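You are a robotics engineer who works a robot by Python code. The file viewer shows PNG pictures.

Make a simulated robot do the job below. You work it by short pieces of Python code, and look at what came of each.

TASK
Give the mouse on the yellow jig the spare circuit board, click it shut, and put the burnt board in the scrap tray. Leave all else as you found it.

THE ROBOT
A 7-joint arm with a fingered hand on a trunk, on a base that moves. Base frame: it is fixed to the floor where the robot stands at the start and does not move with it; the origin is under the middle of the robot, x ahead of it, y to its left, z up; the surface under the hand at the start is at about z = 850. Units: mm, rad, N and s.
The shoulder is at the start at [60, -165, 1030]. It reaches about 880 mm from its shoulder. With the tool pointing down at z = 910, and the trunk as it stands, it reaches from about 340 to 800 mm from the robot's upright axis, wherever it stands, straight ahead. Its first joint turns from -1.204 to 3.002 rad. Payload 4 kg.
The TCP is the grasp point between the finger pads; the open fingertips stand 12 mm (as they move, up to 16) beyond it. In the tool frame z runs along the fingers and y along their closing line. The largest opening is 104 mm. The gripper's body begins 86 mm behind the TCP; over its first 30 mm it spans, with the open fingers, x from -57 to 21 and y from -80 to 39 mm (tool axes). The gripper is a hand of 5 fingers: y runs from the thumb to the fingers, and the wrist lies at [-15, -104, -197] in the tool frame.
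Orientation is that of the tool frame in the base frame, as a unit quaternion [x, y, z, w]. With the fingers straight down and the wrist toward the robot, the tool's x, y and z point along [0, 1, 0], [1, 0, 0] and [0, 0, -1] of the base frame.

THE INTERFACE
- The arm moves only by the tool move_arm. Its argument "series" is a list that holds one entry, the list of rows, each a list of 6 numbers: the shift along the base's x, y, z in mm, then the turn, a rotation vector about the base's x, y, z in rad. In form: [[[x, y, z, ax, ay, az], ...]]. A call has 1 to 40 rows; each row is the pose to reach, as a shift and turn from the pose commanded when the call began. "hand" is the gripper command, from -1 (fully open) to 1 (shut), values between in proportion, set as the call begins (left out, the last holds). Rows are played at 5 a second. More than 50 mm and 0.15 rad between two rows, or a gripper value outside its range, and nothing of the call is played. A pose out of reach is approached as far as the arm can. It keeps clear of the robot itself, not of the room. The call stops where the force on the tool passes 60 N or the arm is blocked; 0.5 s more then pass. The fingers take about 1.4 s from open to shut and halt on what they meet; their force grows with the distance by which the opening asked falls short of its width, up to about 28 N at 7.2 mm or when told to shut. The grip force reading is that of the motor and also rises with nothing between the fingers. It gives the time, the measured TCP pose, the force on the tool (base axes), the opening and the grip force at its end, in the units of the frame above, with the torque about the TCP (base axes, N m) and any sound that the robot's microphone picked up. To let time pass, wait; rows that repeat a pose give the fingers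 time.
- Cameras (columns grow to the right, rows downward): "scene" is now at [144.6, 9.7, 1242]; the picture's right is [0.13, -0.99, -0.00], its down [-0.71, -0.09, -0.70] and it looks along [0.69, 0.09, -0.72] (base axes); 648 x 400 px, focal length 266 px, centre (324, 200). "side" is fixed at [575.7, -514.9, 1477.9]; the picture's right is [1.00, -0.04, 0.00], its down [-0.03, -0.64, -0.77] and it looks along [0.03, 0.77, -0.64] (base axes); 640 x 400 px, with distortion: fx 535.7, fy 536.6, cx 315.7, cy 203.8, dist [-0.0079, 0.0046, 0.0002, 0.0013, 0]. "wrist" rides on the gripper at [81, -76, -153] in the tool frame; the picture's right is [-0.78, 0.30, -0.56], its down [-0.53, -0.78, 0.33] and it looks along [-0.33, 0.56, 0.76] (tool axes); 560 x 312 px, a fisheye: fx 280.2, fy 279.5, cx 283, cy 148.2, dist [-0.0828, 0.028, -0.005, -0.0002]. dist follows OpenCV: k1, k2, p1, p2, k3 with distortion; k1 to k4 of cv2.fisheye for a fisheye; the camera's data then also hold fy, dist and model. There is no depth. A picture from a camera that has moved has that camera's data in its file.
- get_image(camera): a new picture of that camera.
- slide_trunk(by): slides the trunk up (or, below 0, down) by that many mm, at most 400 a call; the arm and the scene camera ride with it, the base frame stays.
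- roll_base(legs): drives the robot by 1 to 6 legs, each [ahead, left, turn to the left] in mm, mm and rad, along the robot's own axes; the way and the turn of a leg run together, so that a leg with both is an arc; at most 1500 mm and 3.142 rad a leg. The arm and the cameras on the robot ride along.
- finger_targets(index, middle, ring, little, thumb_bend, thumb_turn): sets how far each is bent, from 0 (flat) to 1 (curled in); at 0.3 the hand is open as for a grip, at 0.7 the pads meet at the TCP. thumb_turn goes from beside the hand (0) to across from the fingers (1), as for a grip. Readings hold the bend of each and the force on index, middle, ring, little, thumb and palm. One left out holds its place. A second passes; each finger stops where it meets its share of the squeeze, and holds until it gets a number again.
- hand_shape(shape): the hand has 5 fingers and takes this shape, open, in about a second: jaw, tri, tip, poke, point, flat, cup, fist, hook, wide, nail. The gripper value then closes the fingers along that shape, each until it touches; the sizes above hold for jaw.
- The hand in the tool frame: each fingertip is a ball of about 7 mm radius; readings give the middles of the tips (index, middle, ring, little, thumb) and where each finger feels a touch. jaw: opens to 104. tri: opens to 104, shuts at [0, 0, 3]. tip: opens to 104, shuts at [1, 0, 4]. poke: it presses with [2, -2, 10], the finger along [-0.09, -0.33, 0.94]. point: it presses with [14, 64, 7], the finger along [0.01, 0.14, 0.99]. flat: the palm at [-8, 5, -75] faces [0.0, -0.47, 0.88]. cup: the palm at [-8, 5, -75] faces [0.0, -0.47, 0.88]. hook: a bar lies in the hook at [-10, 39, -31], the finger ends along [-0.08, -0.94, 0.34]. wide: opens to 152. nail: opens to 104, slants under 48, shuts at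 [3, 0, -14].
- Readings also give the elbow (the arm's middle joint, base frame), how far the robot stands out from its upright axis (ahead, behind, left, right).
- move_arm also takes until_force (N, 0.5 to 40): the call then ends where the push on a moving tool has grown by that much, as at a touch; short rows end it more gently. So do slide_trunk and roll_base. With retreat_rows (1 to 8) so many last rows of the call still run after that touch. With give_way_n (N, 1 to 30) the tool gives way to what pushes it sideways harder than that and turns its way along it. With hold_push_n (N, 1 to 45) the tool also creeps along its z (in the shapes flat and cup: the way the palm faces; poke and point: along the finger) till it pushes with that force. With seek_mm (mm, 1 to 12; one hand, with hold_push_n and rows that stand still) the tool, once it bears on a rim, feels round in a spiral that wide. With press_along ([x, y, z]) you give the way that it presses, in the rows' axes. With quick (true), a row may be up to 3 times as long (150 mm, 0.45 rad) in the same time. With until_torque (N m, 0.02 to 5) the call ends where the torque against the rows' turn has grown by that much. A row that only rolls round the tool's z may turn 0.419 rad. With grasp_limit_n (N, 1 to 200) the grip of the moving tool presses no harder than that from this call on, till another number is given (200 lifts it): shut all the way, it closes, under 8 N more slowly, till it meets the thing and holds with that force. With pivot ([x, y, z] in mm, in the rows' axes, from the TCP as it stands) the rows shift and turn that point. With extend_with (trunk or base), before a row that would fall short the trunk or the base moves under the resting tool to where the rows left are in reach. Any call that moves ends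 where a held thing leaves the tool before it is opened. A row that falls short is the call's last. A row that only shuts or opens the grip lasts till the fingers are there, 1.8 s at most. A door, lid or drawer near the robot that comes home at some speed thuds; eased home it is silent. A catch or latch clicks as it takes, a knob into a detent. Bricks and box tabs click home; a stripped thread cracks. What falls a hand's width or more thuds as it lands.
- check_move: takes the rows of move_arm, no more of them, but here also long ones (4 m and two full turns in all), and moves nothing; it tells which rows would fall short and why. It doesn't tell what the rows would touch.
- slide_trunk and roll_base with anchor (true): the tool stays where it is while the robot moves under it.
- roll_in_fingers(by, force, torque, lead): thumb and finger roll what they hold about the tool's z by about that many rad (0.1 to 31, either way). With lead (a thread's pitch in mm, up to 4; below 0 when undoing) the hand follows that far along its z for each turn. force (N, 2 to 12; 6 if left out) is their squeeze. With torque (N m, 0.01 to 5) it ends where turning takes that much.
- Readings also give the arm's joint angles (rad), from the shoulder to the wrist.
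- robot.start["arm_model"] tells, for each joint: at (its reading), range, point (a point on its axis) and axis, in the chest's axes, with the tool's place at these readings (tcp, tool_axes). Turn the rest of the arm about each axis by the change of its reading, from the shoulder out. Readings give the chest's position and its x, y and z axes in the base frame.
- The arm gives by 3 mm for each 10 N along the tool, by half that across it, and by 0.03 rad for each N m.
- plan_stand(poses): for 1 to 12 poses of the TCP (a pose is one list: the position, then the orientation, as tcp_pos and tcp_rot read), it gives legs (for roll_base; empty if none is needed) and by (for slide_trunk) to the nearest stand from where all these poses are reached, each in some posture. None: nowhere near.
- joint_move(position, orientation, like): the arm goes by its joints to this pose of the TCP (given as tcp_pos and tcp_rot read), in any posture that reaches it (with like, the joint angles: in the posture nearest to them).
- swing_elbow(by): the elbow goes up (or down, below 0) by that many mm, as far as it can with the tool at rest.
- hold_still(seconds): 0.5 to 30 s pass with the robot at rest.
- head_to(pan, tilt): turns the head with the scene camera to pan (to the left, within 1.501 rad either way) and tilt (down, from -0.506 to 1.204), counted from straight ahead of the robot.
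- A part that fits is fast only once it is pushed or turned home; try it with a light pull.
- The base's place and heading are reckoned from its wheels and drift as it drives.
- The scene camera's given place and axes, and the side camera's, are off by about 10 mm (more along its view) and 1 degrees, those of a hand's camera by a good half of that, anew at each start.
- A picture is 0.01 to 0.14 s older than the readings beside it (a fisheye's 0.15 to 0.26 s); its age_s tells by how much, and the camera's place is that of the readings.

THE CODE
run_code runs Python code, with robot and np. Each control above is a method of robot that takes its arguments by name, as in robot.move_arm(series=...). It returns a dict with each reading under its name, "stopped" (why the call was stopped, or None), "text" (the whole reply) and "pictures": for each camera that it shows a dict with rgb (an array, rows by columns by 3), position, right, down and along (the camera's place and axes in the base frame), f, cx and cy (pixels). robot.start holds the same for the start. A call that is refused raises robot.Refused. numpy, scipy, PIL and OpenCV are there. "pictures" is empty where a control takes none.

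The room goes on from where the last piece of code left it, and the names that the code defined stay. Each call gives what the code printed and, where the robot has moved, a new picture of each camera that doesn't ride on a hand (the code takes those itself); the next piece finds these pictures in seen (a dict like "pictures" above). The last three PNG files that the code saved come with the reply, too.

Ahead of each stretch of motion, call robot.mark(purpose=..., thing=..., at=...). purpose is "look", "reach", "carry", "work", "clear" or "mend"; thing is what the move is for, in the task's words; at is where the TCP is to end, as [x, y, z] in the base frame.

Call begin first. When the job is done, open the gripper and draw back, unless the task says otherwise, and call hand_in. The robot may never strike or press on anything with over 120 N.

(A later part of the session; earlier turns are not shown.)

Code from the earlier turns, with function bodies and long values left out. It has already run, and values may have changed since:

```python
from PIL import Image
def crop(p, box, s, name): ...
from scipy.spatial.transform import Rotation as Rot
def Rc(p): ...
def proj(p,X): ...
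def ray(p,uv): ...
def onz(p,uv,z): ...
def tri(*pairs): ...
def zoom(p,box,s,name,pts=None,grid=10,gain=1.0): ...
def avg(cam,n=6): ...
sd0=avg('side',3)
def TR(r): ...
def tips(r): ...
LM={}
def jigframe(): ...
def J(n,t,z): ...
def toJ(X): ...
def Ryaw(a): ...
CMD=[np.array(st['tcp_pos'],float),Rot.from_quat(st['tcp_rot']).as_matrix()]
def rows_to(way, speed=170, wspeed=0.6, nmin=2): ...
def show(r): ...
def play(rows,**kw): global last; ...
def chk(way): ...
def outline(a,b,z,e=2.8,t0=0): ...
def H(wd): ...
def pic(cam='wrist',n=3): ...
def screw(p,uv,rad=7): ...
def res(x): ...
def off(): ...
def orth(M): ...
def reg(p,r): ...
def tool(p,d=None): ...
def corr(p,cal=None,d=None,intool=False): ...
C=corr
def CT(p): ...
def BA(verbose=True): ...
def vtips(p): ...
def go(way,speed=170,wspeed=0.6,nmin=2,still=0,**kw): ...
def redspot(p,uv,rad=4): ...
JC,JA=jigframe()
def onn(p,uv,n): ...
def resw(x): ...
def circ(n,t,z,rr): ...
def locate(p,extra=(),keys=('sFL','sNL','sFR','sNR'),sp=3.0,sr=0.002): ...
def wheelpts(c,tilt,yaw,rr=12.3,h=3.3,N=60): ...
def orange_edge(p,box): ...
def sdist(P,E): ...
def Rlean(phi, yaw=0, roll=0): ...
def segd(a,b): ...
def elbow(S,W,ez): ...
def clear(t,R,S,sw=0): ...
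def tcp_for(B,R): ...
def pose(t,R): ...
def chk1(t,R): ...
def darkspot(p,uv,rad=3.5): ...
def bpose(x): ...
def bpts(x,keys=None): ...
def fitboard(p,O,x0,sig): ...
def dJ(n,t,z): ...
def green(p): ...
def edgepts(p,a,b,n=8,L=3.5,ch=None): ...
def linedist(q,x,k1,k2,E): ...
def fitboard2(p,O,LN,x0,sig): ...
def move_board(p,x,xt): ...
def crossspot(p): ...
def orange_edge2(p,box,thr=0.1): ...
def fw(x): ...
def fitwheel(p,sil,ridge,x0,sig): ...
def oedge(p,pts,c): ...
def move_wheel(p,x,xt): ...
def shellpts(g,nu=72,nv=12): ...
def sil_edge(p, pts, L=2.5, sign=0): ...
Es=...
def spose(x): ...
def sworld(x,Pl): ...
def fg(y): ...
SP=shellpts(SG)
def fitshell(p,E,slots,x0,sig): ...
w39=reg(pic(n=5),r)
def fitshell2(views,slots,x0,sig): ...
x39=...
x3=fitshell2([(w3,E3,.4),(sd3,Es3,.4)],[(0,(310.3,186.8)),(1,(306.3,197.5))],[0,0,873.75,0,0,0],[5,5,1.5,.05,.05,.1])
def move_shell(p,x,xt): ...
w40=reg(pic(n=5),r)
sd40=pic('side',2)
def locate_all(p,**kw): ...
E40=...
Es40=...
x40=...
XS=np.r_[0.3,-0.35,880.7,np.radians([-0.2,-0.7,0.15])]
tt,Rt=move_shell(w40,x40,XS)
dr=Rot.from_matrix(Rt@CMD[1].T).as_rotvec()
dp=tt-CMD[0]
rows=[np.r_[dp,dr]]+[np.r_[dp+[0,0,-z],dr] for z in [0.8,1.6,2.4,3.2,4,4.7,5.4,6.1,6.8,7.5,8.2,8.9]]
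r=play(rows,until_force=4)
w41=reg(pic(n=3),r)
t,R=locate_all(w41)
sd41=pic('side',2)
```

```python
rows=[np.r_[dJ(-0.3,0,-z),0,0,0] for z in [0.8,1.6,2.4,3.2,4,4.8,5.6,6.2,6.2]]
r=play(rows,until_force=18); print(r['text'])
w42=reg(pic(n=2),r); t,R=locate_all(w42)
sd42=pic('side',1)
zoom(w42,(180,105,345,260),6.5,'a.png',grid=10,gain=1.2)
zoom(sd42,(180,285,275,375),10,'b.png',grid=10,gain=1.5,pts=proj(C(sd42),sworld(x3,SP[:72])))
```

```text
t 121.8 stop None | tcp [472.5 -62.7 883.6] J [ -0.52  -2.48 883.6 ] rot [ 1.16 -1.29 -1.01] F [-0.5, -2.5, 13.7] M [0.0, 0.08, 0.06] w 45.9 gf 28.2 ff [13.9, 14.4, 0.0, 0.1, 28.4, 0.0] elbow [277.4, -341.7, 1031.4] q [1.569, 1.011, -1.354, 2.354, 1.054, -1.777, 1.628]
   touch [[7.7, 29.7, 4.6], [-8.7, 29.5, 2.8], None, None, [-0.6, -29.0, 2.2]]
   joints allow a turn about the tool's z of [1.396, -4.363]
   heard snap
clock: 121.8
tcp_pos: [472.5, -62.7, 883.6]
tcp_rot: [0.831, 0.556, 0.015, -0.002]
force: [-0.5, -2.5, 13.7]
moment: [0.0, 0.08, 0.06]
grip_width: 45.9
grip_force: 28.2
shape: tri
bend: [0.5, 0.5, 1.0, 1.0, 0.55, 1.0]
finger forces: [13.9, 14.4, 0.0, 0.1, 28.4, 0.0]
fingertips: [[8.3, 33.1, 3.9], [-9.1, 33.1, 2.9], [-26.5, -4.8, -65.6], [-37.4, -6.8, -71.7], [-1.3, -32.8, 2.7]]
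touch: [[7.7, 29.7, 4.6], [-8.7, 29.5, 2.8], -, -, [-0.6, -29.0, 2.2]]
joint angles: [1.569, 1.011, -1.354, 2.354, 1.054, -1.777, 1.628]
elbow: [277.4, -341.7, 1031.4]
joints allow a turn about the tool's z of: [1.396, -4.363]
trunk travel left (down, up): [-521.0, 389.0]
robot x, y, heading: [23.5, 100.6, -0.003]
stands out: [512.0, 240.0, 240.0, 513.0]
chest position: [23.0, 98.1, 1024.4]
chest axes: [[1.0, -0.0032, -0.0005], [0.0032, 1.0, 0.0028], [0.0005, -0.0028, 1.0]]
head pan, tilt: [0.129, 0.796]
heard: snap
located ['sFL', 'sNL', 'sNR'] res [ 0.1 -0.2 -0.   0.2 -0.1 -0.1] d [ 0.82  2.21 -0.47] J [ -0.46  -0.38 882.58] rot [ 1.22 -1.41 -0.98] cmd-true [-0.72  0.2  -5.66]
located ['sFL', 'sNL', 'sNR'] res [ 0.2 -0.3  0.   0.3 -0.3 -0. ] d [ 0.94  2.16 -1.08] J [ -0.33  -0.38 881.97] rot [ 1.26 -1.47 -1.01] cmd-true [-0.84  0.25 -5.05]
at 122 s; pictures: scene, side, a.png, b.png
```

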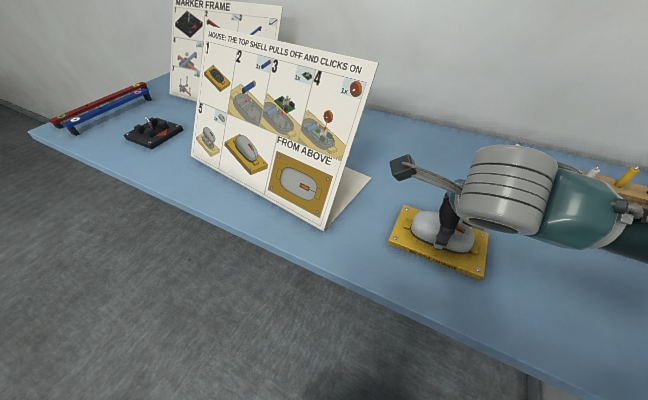

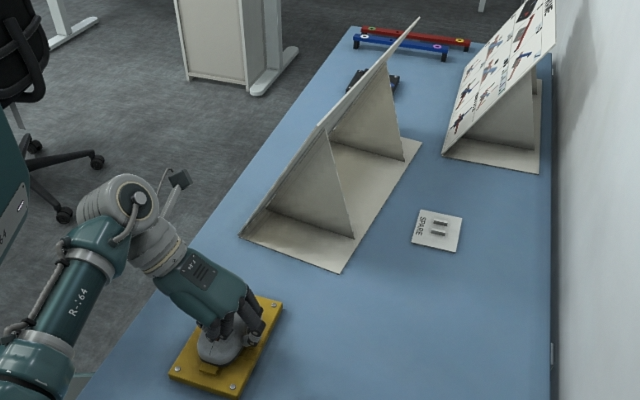

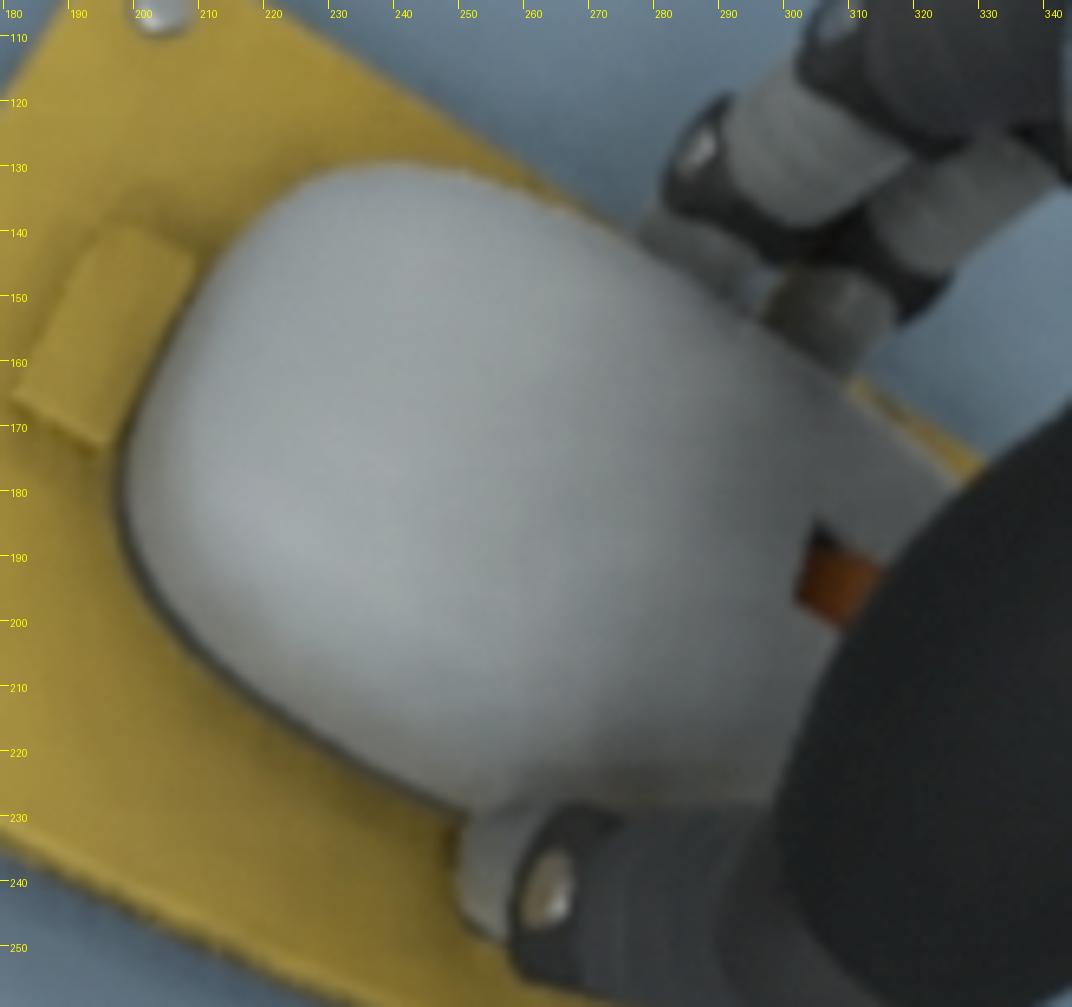

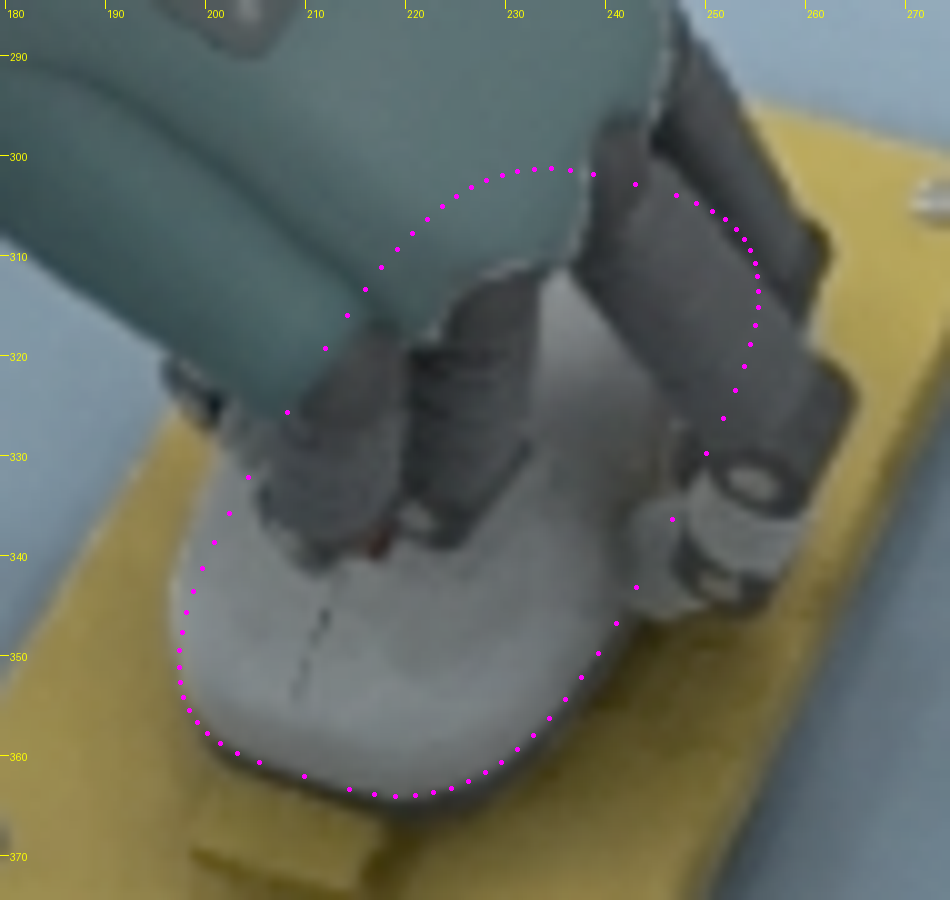

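```python
r=play([[0,0,z,0,0,0] for z in [2,4,5.5,6.5,6.5,6.5]]); 
w43=reg(pic(n=2),r); t,R=locate_all(w43)
zoom(w43,(180,105,345,260),6.5,'a.png',grid=10,gain=1.2)
```

```text
t 123.1 stop None | tcp [473.3 -61.8 884.1] J [ -0.11  -1.35 884.1 ] rot [ 0.99 -0.85 -0.85] F [-1.7, -2.8, -0.2] M [-0.03, 0.04, 0.07] w 45.6 gf 28.2 ff [13.5, 14.0, 0.1, 0.1, 27.9, 0.0] elbow [279.8, -340.1, 1028.0] q [1.574, 1.005, -1.351, 2.353, 1.065, -1.785, 1.625]
   mean force [-1.24, -2.47, 0.94]
   touch [[8.4, 29.0, 4.1], [-9.0, 29.1, 3.1], None, None, [0.1, -29.8, 3.2]]
   joints allow a turn about the tool's z of [1.396, -4.363]
located ['sFL', 'sNL', 'sNR'] res [ 0.1 -0.1 -0.   0.1 -0.1 -0.1] d [ 1.08  1.15 -0.94] J [ -0.28  -0.32 883.61] rot [ 1.05 -0.92 -0.93] cmd-true [-0.91  0.21 -0.2 ]
located ['sFL', 'sNL', 'sNR'] res [ 0.1 -0.2 -0.   0.2 -0.1 -0.1] d [ 1.13  1.13 -1.14] J [ -0.22  -0.32 883.41] rot [ 1.06 -0.94 -0.93] cmd-true [-0.97  0.23  0.01]
at 123 s; pictures: scene, side, a.png
```

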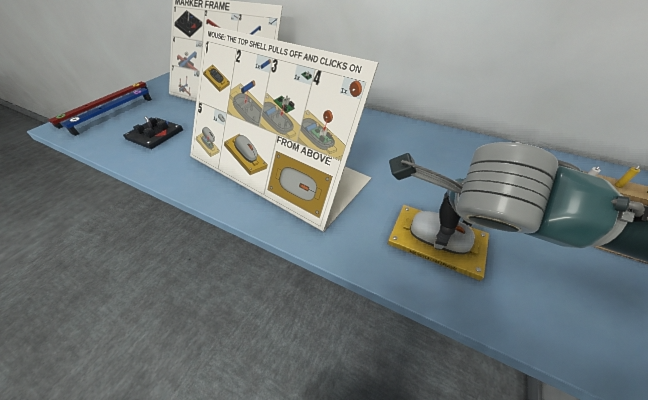

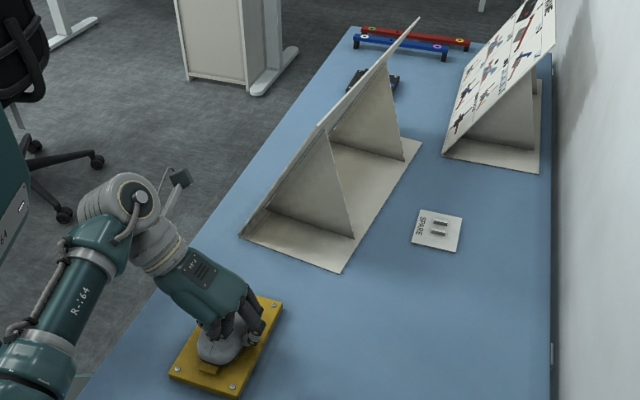

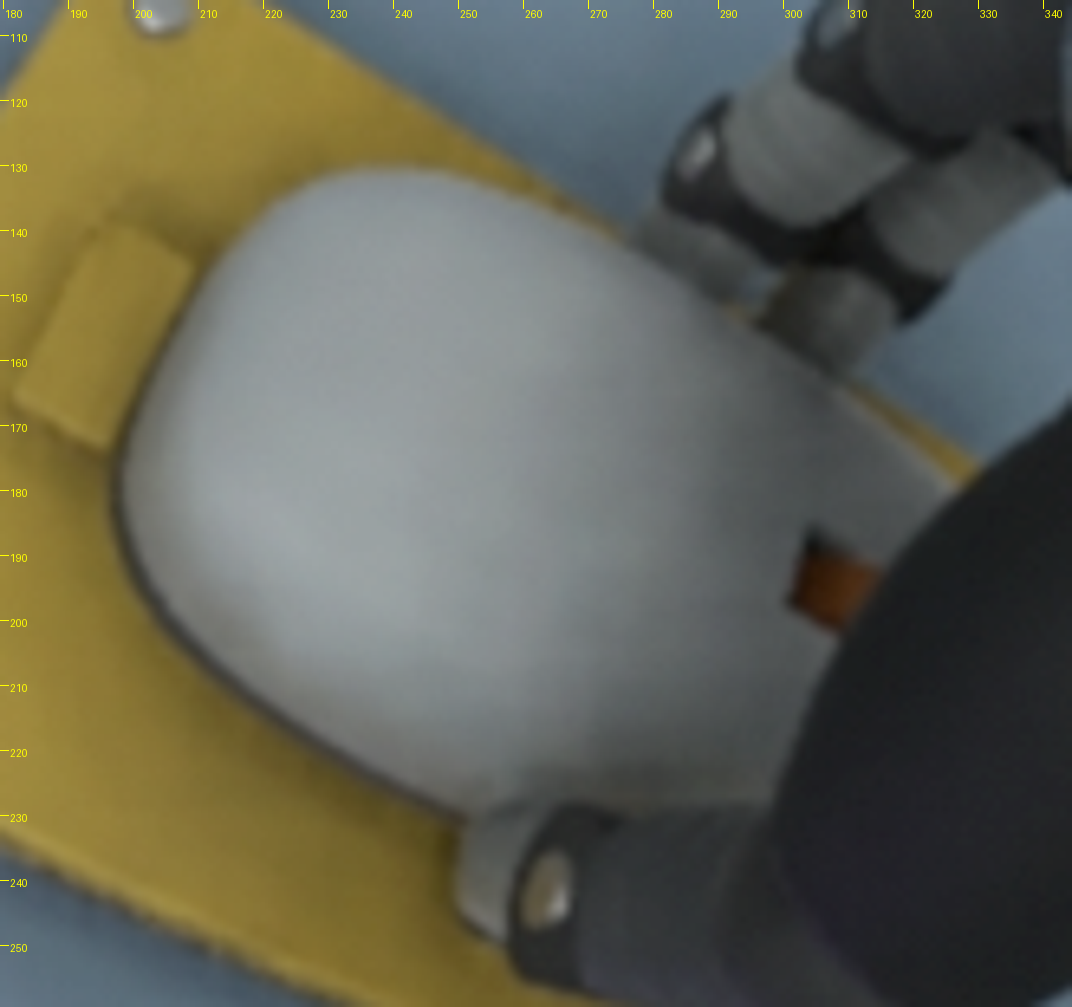

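```python
r=play([[0,0,z,0,0,0] for z in [0.8,1.6,1.6,1.6,1.6]]); 
w44=reg(pic(n=2),r); t,R=locate_all(w44)
zoom(w44,(180,105,345,260),6.5,'a.png',grid=10,gain=1.2)
```

```text
t 124.2 stop None | tcp [473.3 -61.8 884.1] J [ -0.11  -1.35 884.1 ] rot [ 0.99 -0.85 -0.85] F [-0.7, -2.5, -0.5] M [-0.03, 0.05, 0.05] w 45.6 gf 28.0 ff [13.6, 14.1, 0.0, 0.0, 27.8, 0.0] elbow [279.8, -340.1, 1028.0] q [1.574, 1.005, -1.351, 2.353, 1.065, -1.785, 1.627]
   mean force [-1.1, -2.65, 0.1]
   touch [[8.1, 29.1, 4.2], [-9.2, 29.8, 3.0], None, None, [-0.5, -29.3, 3.5]]
   joints allow a turn about the tool's z of [1.396, -4.363]
located ['sFL', 'sNL', 'sNR'] res [ 0.1 -0.2 -0.   0.2 -0.1 -0.1] d [ 1.18  1.1  -1.11] J [ -0.22  -0.29 883.4 ] rot [ 1.05 -0.94 -0.93] cmd-true [-0.97  0.2   1.62]
located ['sFL', 'sNL', 'sNR'] res [ 0.2 -0.2 -0.   0.2 -0.2 -0.1] d [ 1.2   1.1  -1.21] J [ -0.2   -0.29 883.3 ] rot [ 1.06 -0.95 -0.94] cmd-true [-0.99  0.21  1.72]
at 124 s; pictures: scene, side, a.png
```

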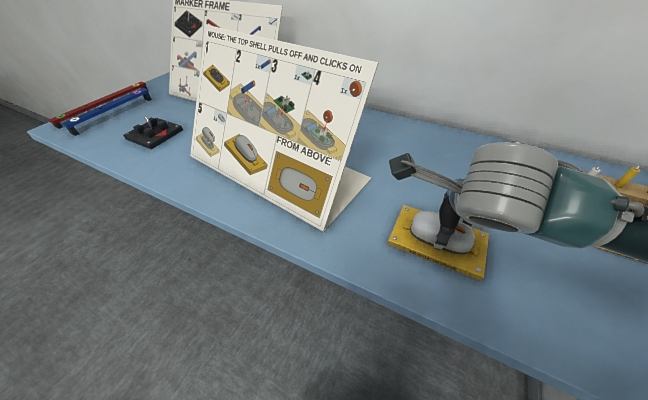

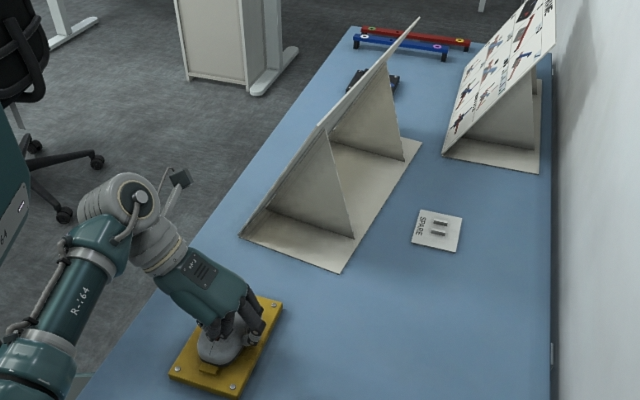

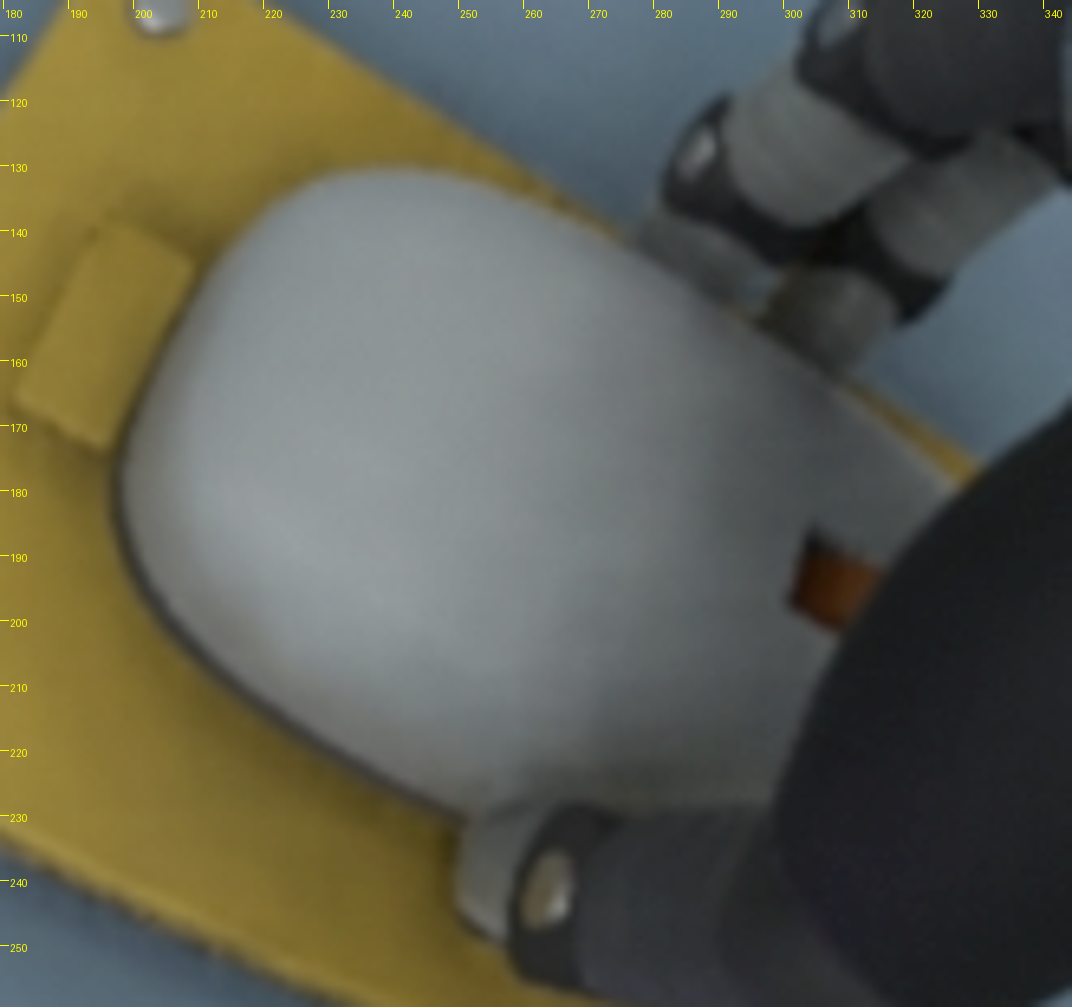

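```python
r=play([[0,0,z,0,0,0] for z in [0.5,1.0,1.5,2.0,2.5,3.0,3.0,3.0]],until_force=2.5); print(r['text'][-400:])
w45=reg(pic(n=2),r); t,R=locate_all(w45)
zoom(w45,(180,105,345,260),6.5,'a.png',grid=10,gain=1.2)
```

```text
t 125.2 stop stopped in row 3: the force on the tool changed by as much as was asked; the commanded pose now lies on the row's line, as far along as the tool got | tcp [473.1 -62.1 884.2] J [ -0.18  -1.7  884.2 ] rot [ 1.03 -1.1  -0.75] F [0.1, 0.1, -2.3] M [0.0, 0.05, 0.04] w 45.6 gf 27.6 ff [13.8, 14.0, 0.1, 0.1, 27.4, 0.0] elbow [277.3, -340.7, 1031.8] q [1.574, 1.011, -1.349, 2.356, 1.065, -1.782, 1.625]
   touch [[8.2, 29.5, 4.2], [-8.6, 28.9, 3.3], None, None, [-0.3, -29.6, 3.2]]
   joints allow a turn about the tool's z of [1.396, -4.363]
   stopped in row 3 the force on the tool changed by as much as was asked; the commanded pose now lies on the row's line, as far along as the tool got
 [-519.0, 391.0]
robot x, y, heading: [23.5, 100.7, -0.003]
stands out: [512.0, 240.0, 240.0, 514.0]
chest position: [24.2, 99.0, 1024.0]
chest axes: [[1.0, -0.0028, -0.0022], [0.0029, 1.0, 0.003], [0.0022, -0.003, 1.0]]
head pan, tilt: [0.129, 0.796]
stopped in row 3: the force on the tool changed by as much as was asked; the commanded pose now lies on the row's line, as far along as the tool got
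located ['sFL', 'sNL', 'sNR'] res [ 0.1 -0.1 -0.   0.1 -0.1 -0. ] d [ 0.9   1.4  -0.84] J [ -0.4   -0.59 883.98] rot [ 1.09 -1.05 -0.77] cmd-true [-0.21 -1.11  0.22]
located ['sFL', 'sNL', 'sNR'] res [ 0.1 -0.1 -0.   0.1 -0.1 -0. ] d [ 0.9   1.4  -0.84] J [ -0.4   -0.59 883.98] rot [ 1.09 -1.05 -0.77] cmd-true [-0.21 -1.11  0.22]
at 125 s; pictures: scene, side, a.png
```

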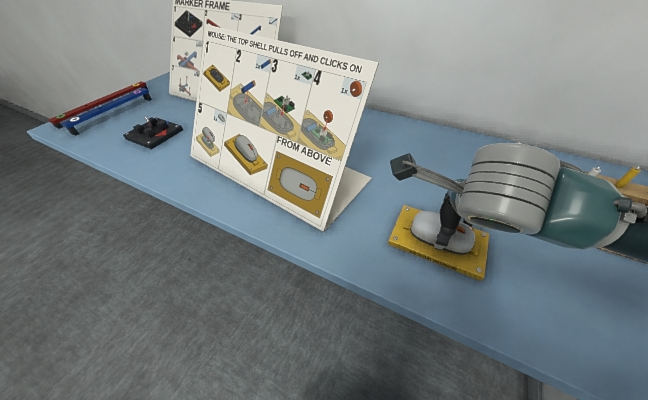

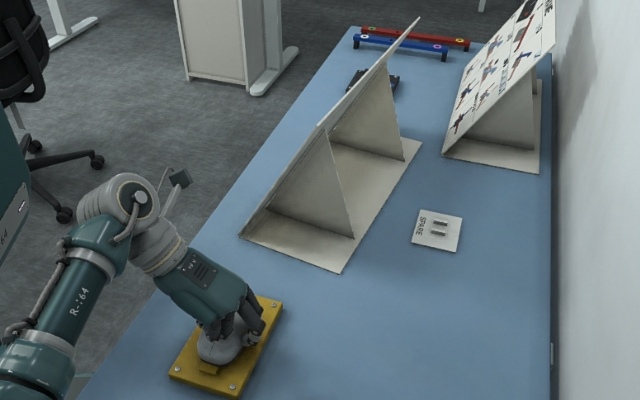

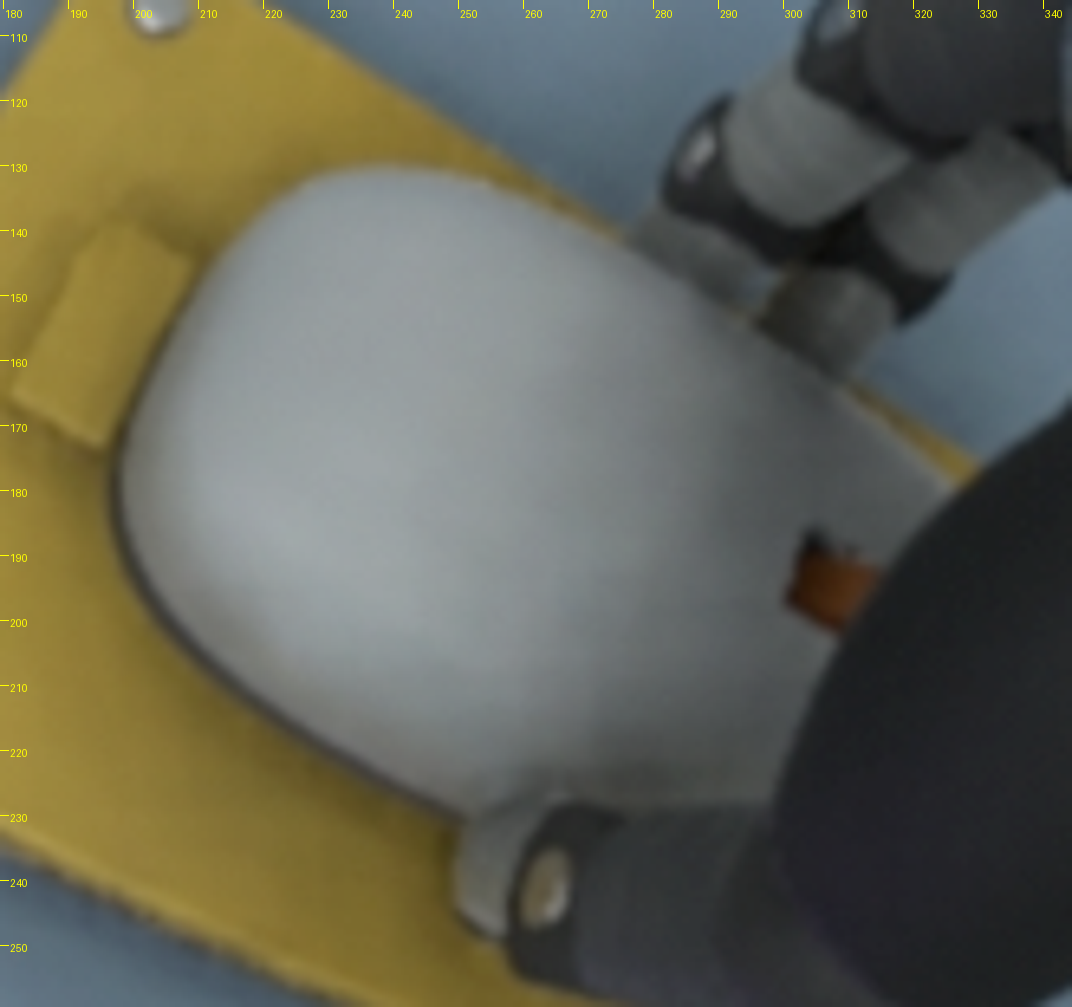

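```python
CMD[0],CMD[1]=[a.copy() for a in tool(w45)]
robot.mark(purpose='clear',thing='top shell of the mouse',at=J(15,-160,950).round(0).tolist())
r=play([[0,0,-0.5,0,0,0]]*2,hand=-1.0)
r=go([(J(0,0,925),None),(J(3,-40,950),Ryaw(JA)),(J(15,-160,950),None)],speed=150,still=1); print(r['text'])
w46=reg(pic(n=3),r); sd46=pic('side',4); sc46=pic('scene',3)
zoom(w46,(0,0,560,312),2,'a.png',grid=20)
A=Image.fromarray(np.hstack([sd0['rgb'][280:385,180:275],sd46['rgb'][280:385,180:275]])); A.resize((A.width*7,A.height*7),Image.BICUBIC).save('b.png')
zoom(sc46,(370,160,590,300),5,'c.png',grid=20)
Es46=sil_edge(sd46,[(197.3,352),(196.7,343),(199,333),(205,321),(212,309),(219,300),(227,295.7),(235,294.8),(244,297),(251,302),(255,310),(254.5,319),(250,331),(243,343),(236,354),(229,361.3),(220,364),(211,362.5),(202,358.5)])
print((Es46-Es).round(1).T)
```

```text
t 127.4 stop None | tcp [473.7 -62.  884.6] J [  0.34  -1.39 884.6 ] rot [ 1.03 -1.1  -1.1 ] F [-0.6, 0.3, 1.2] M [0.02, 0.02, -0.02] w 102.9 gf 0.1 ff [0.1, 0.1, 0.1, 0.1, 0.1, 0.0] elbow [279.9, -341.0, 1027.9] q [1.573, 1.005, -1.351, 2.354, 1.059, -1.784, 1.628]
   joints allow a turn about the tool's z of [1.396, -4.363]
t 129.6 stop None | tcp [ 429.4 -215.4  951.2] J [  15.13 -160.37  951.2 ] rot [ 0.12  0.22 -0.09] F [0.2, 0.2, -0.3] M [-0.02, -0.03, -0.01] w 102.9 gf 0.0 ff [0.0, 0.0, 0.0, 0.0, 0.0, 0.0] elbow [119.3, -403.9, 1036.8] q [1.627, 1.51, -1.138, 2.318, 1.312, -1.665, 1.103]
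   joints allow a turn about the tool's z of [0.524, -3.84]
clock: 129.6
tcp_pos: [429.4, -215.4, 951.2]
tcp_rot: [0.827, 0.563, -0.001, -0.002]
force: [0.2, 0.2, -0.3]
moment: [-0.02, -0.03, -0.01]
grip_width: 102.9
grip_force: 0.0
shape: tri
bend: [0.3, 0.3, 0.95, 0.96, 0.3, 0.97]
finger forces: [0.0, 0.0, 0.0, 0.0, 0.0, 0.0]
fingertips: [[7.6, 58.5, 3.6], [-8.4, 58.1, 3.8], [-24.8, -7.0, -54.8], [-36.2, -9.3, -60.8], [-0.1, -60.5, 2.7]]
joint angles: [1.627, 1.51, -1.138, 2.318, 1.312, -1.665, 1.103]
elbow: [119.3, -403.9, 1036.8]
joints allow a turn about the tool's z of: [0.524, -3.84]
trunk travel left (down, up): [-519.0, 391.0]
robot x, y, heading: [23.5, 100.6, -0.003]
stands out: [479.0, 240.0, 240.0, 576.0]
chest position: [23.7, 98.7, 1023.8]
chest axes: [[1.0, -0.0031, -0.001], [0.0031, 1.0, 0.0038], [0.001, -0.0038, 1.0]]
head pan, tilt: [0.129, 0.798]
[[-0.1 -0.  -0.1 -0.  -0.  -0.   0.  -0.  -0.   0.1 -0.1 -0.  -0.1  0.  -0.   0.   0.   0.  -0. ]
 [ 0.  -0.  -0.  -0.  -0.  -0.   0.   0.   0.  -0.1  0.  -0.  -0.1  0.  -0.   0.   0.  -0.   0.1]]
at 130 s; pictures: scene, side, a.png, b.png, c.png
```

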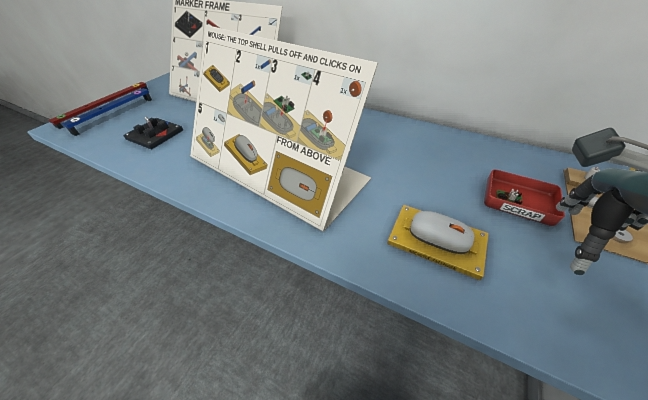

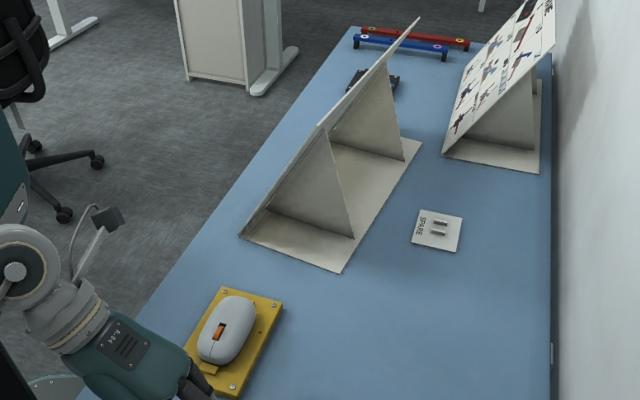

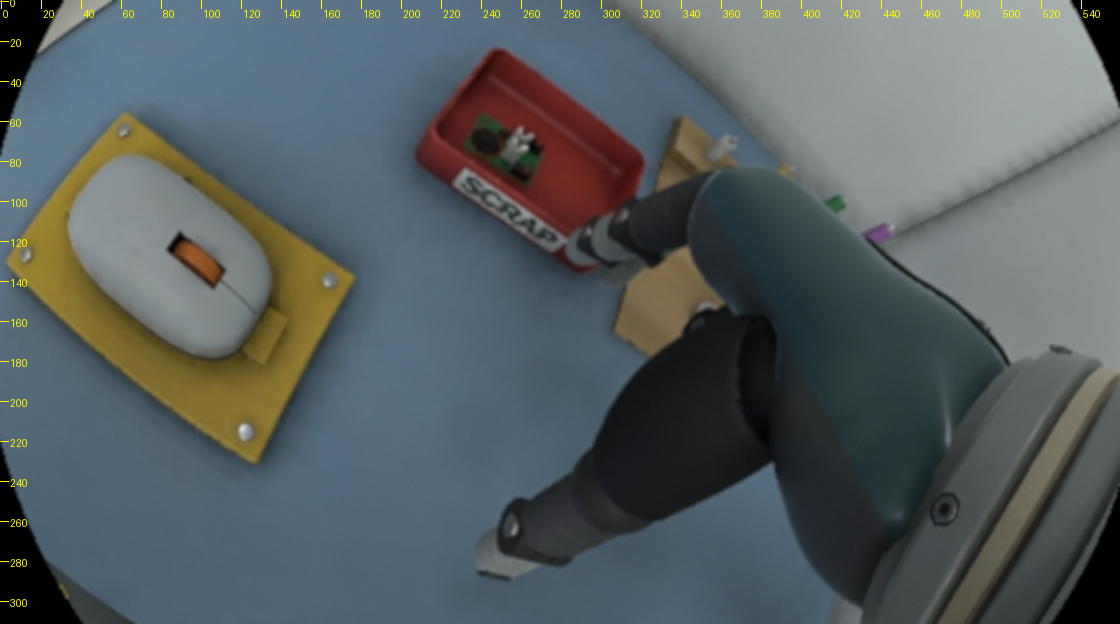

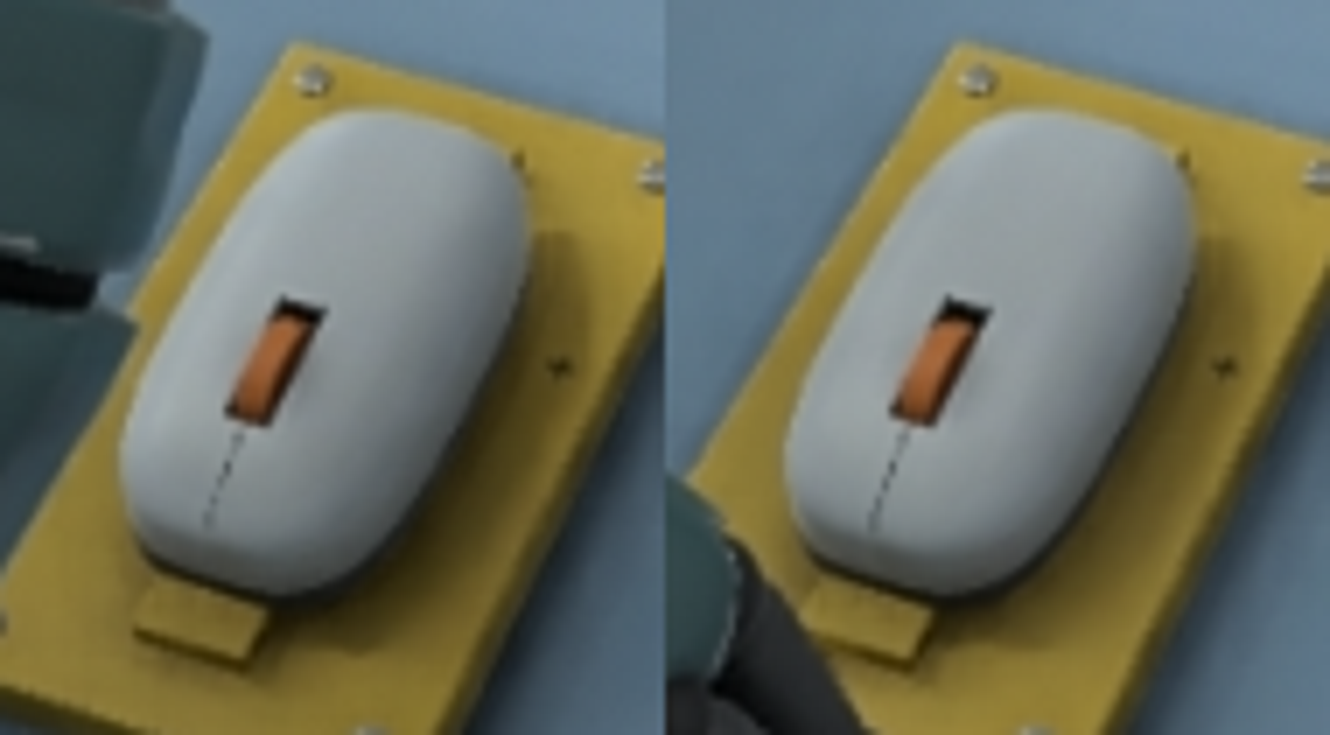

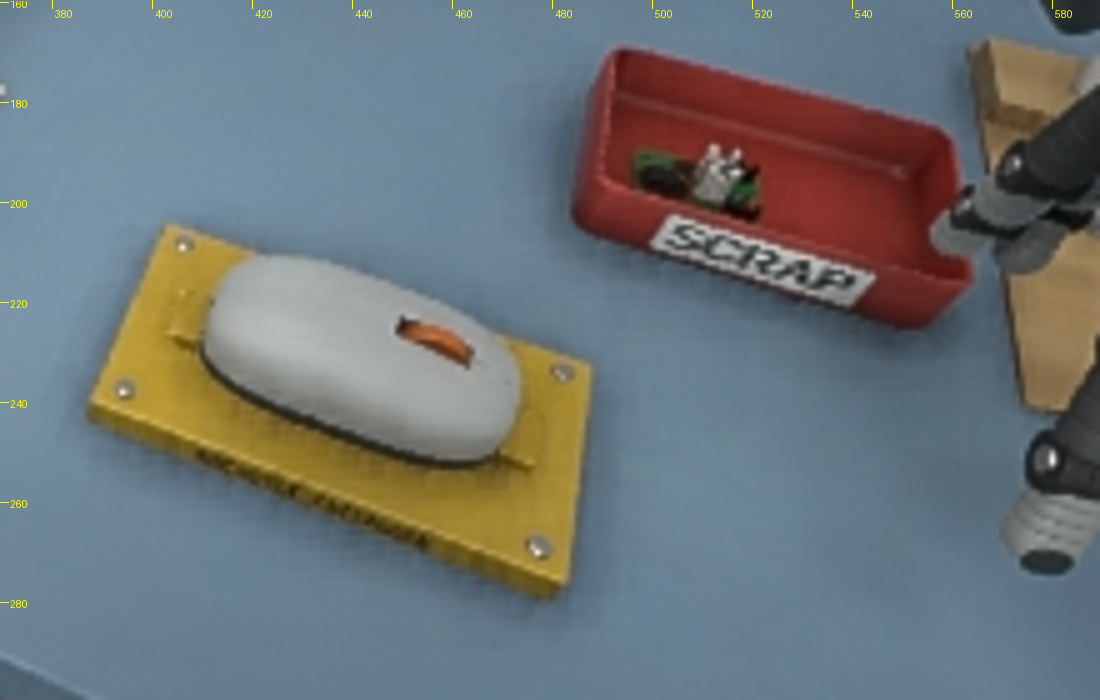

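Request:
hand_in()

```text
Handed in.
```

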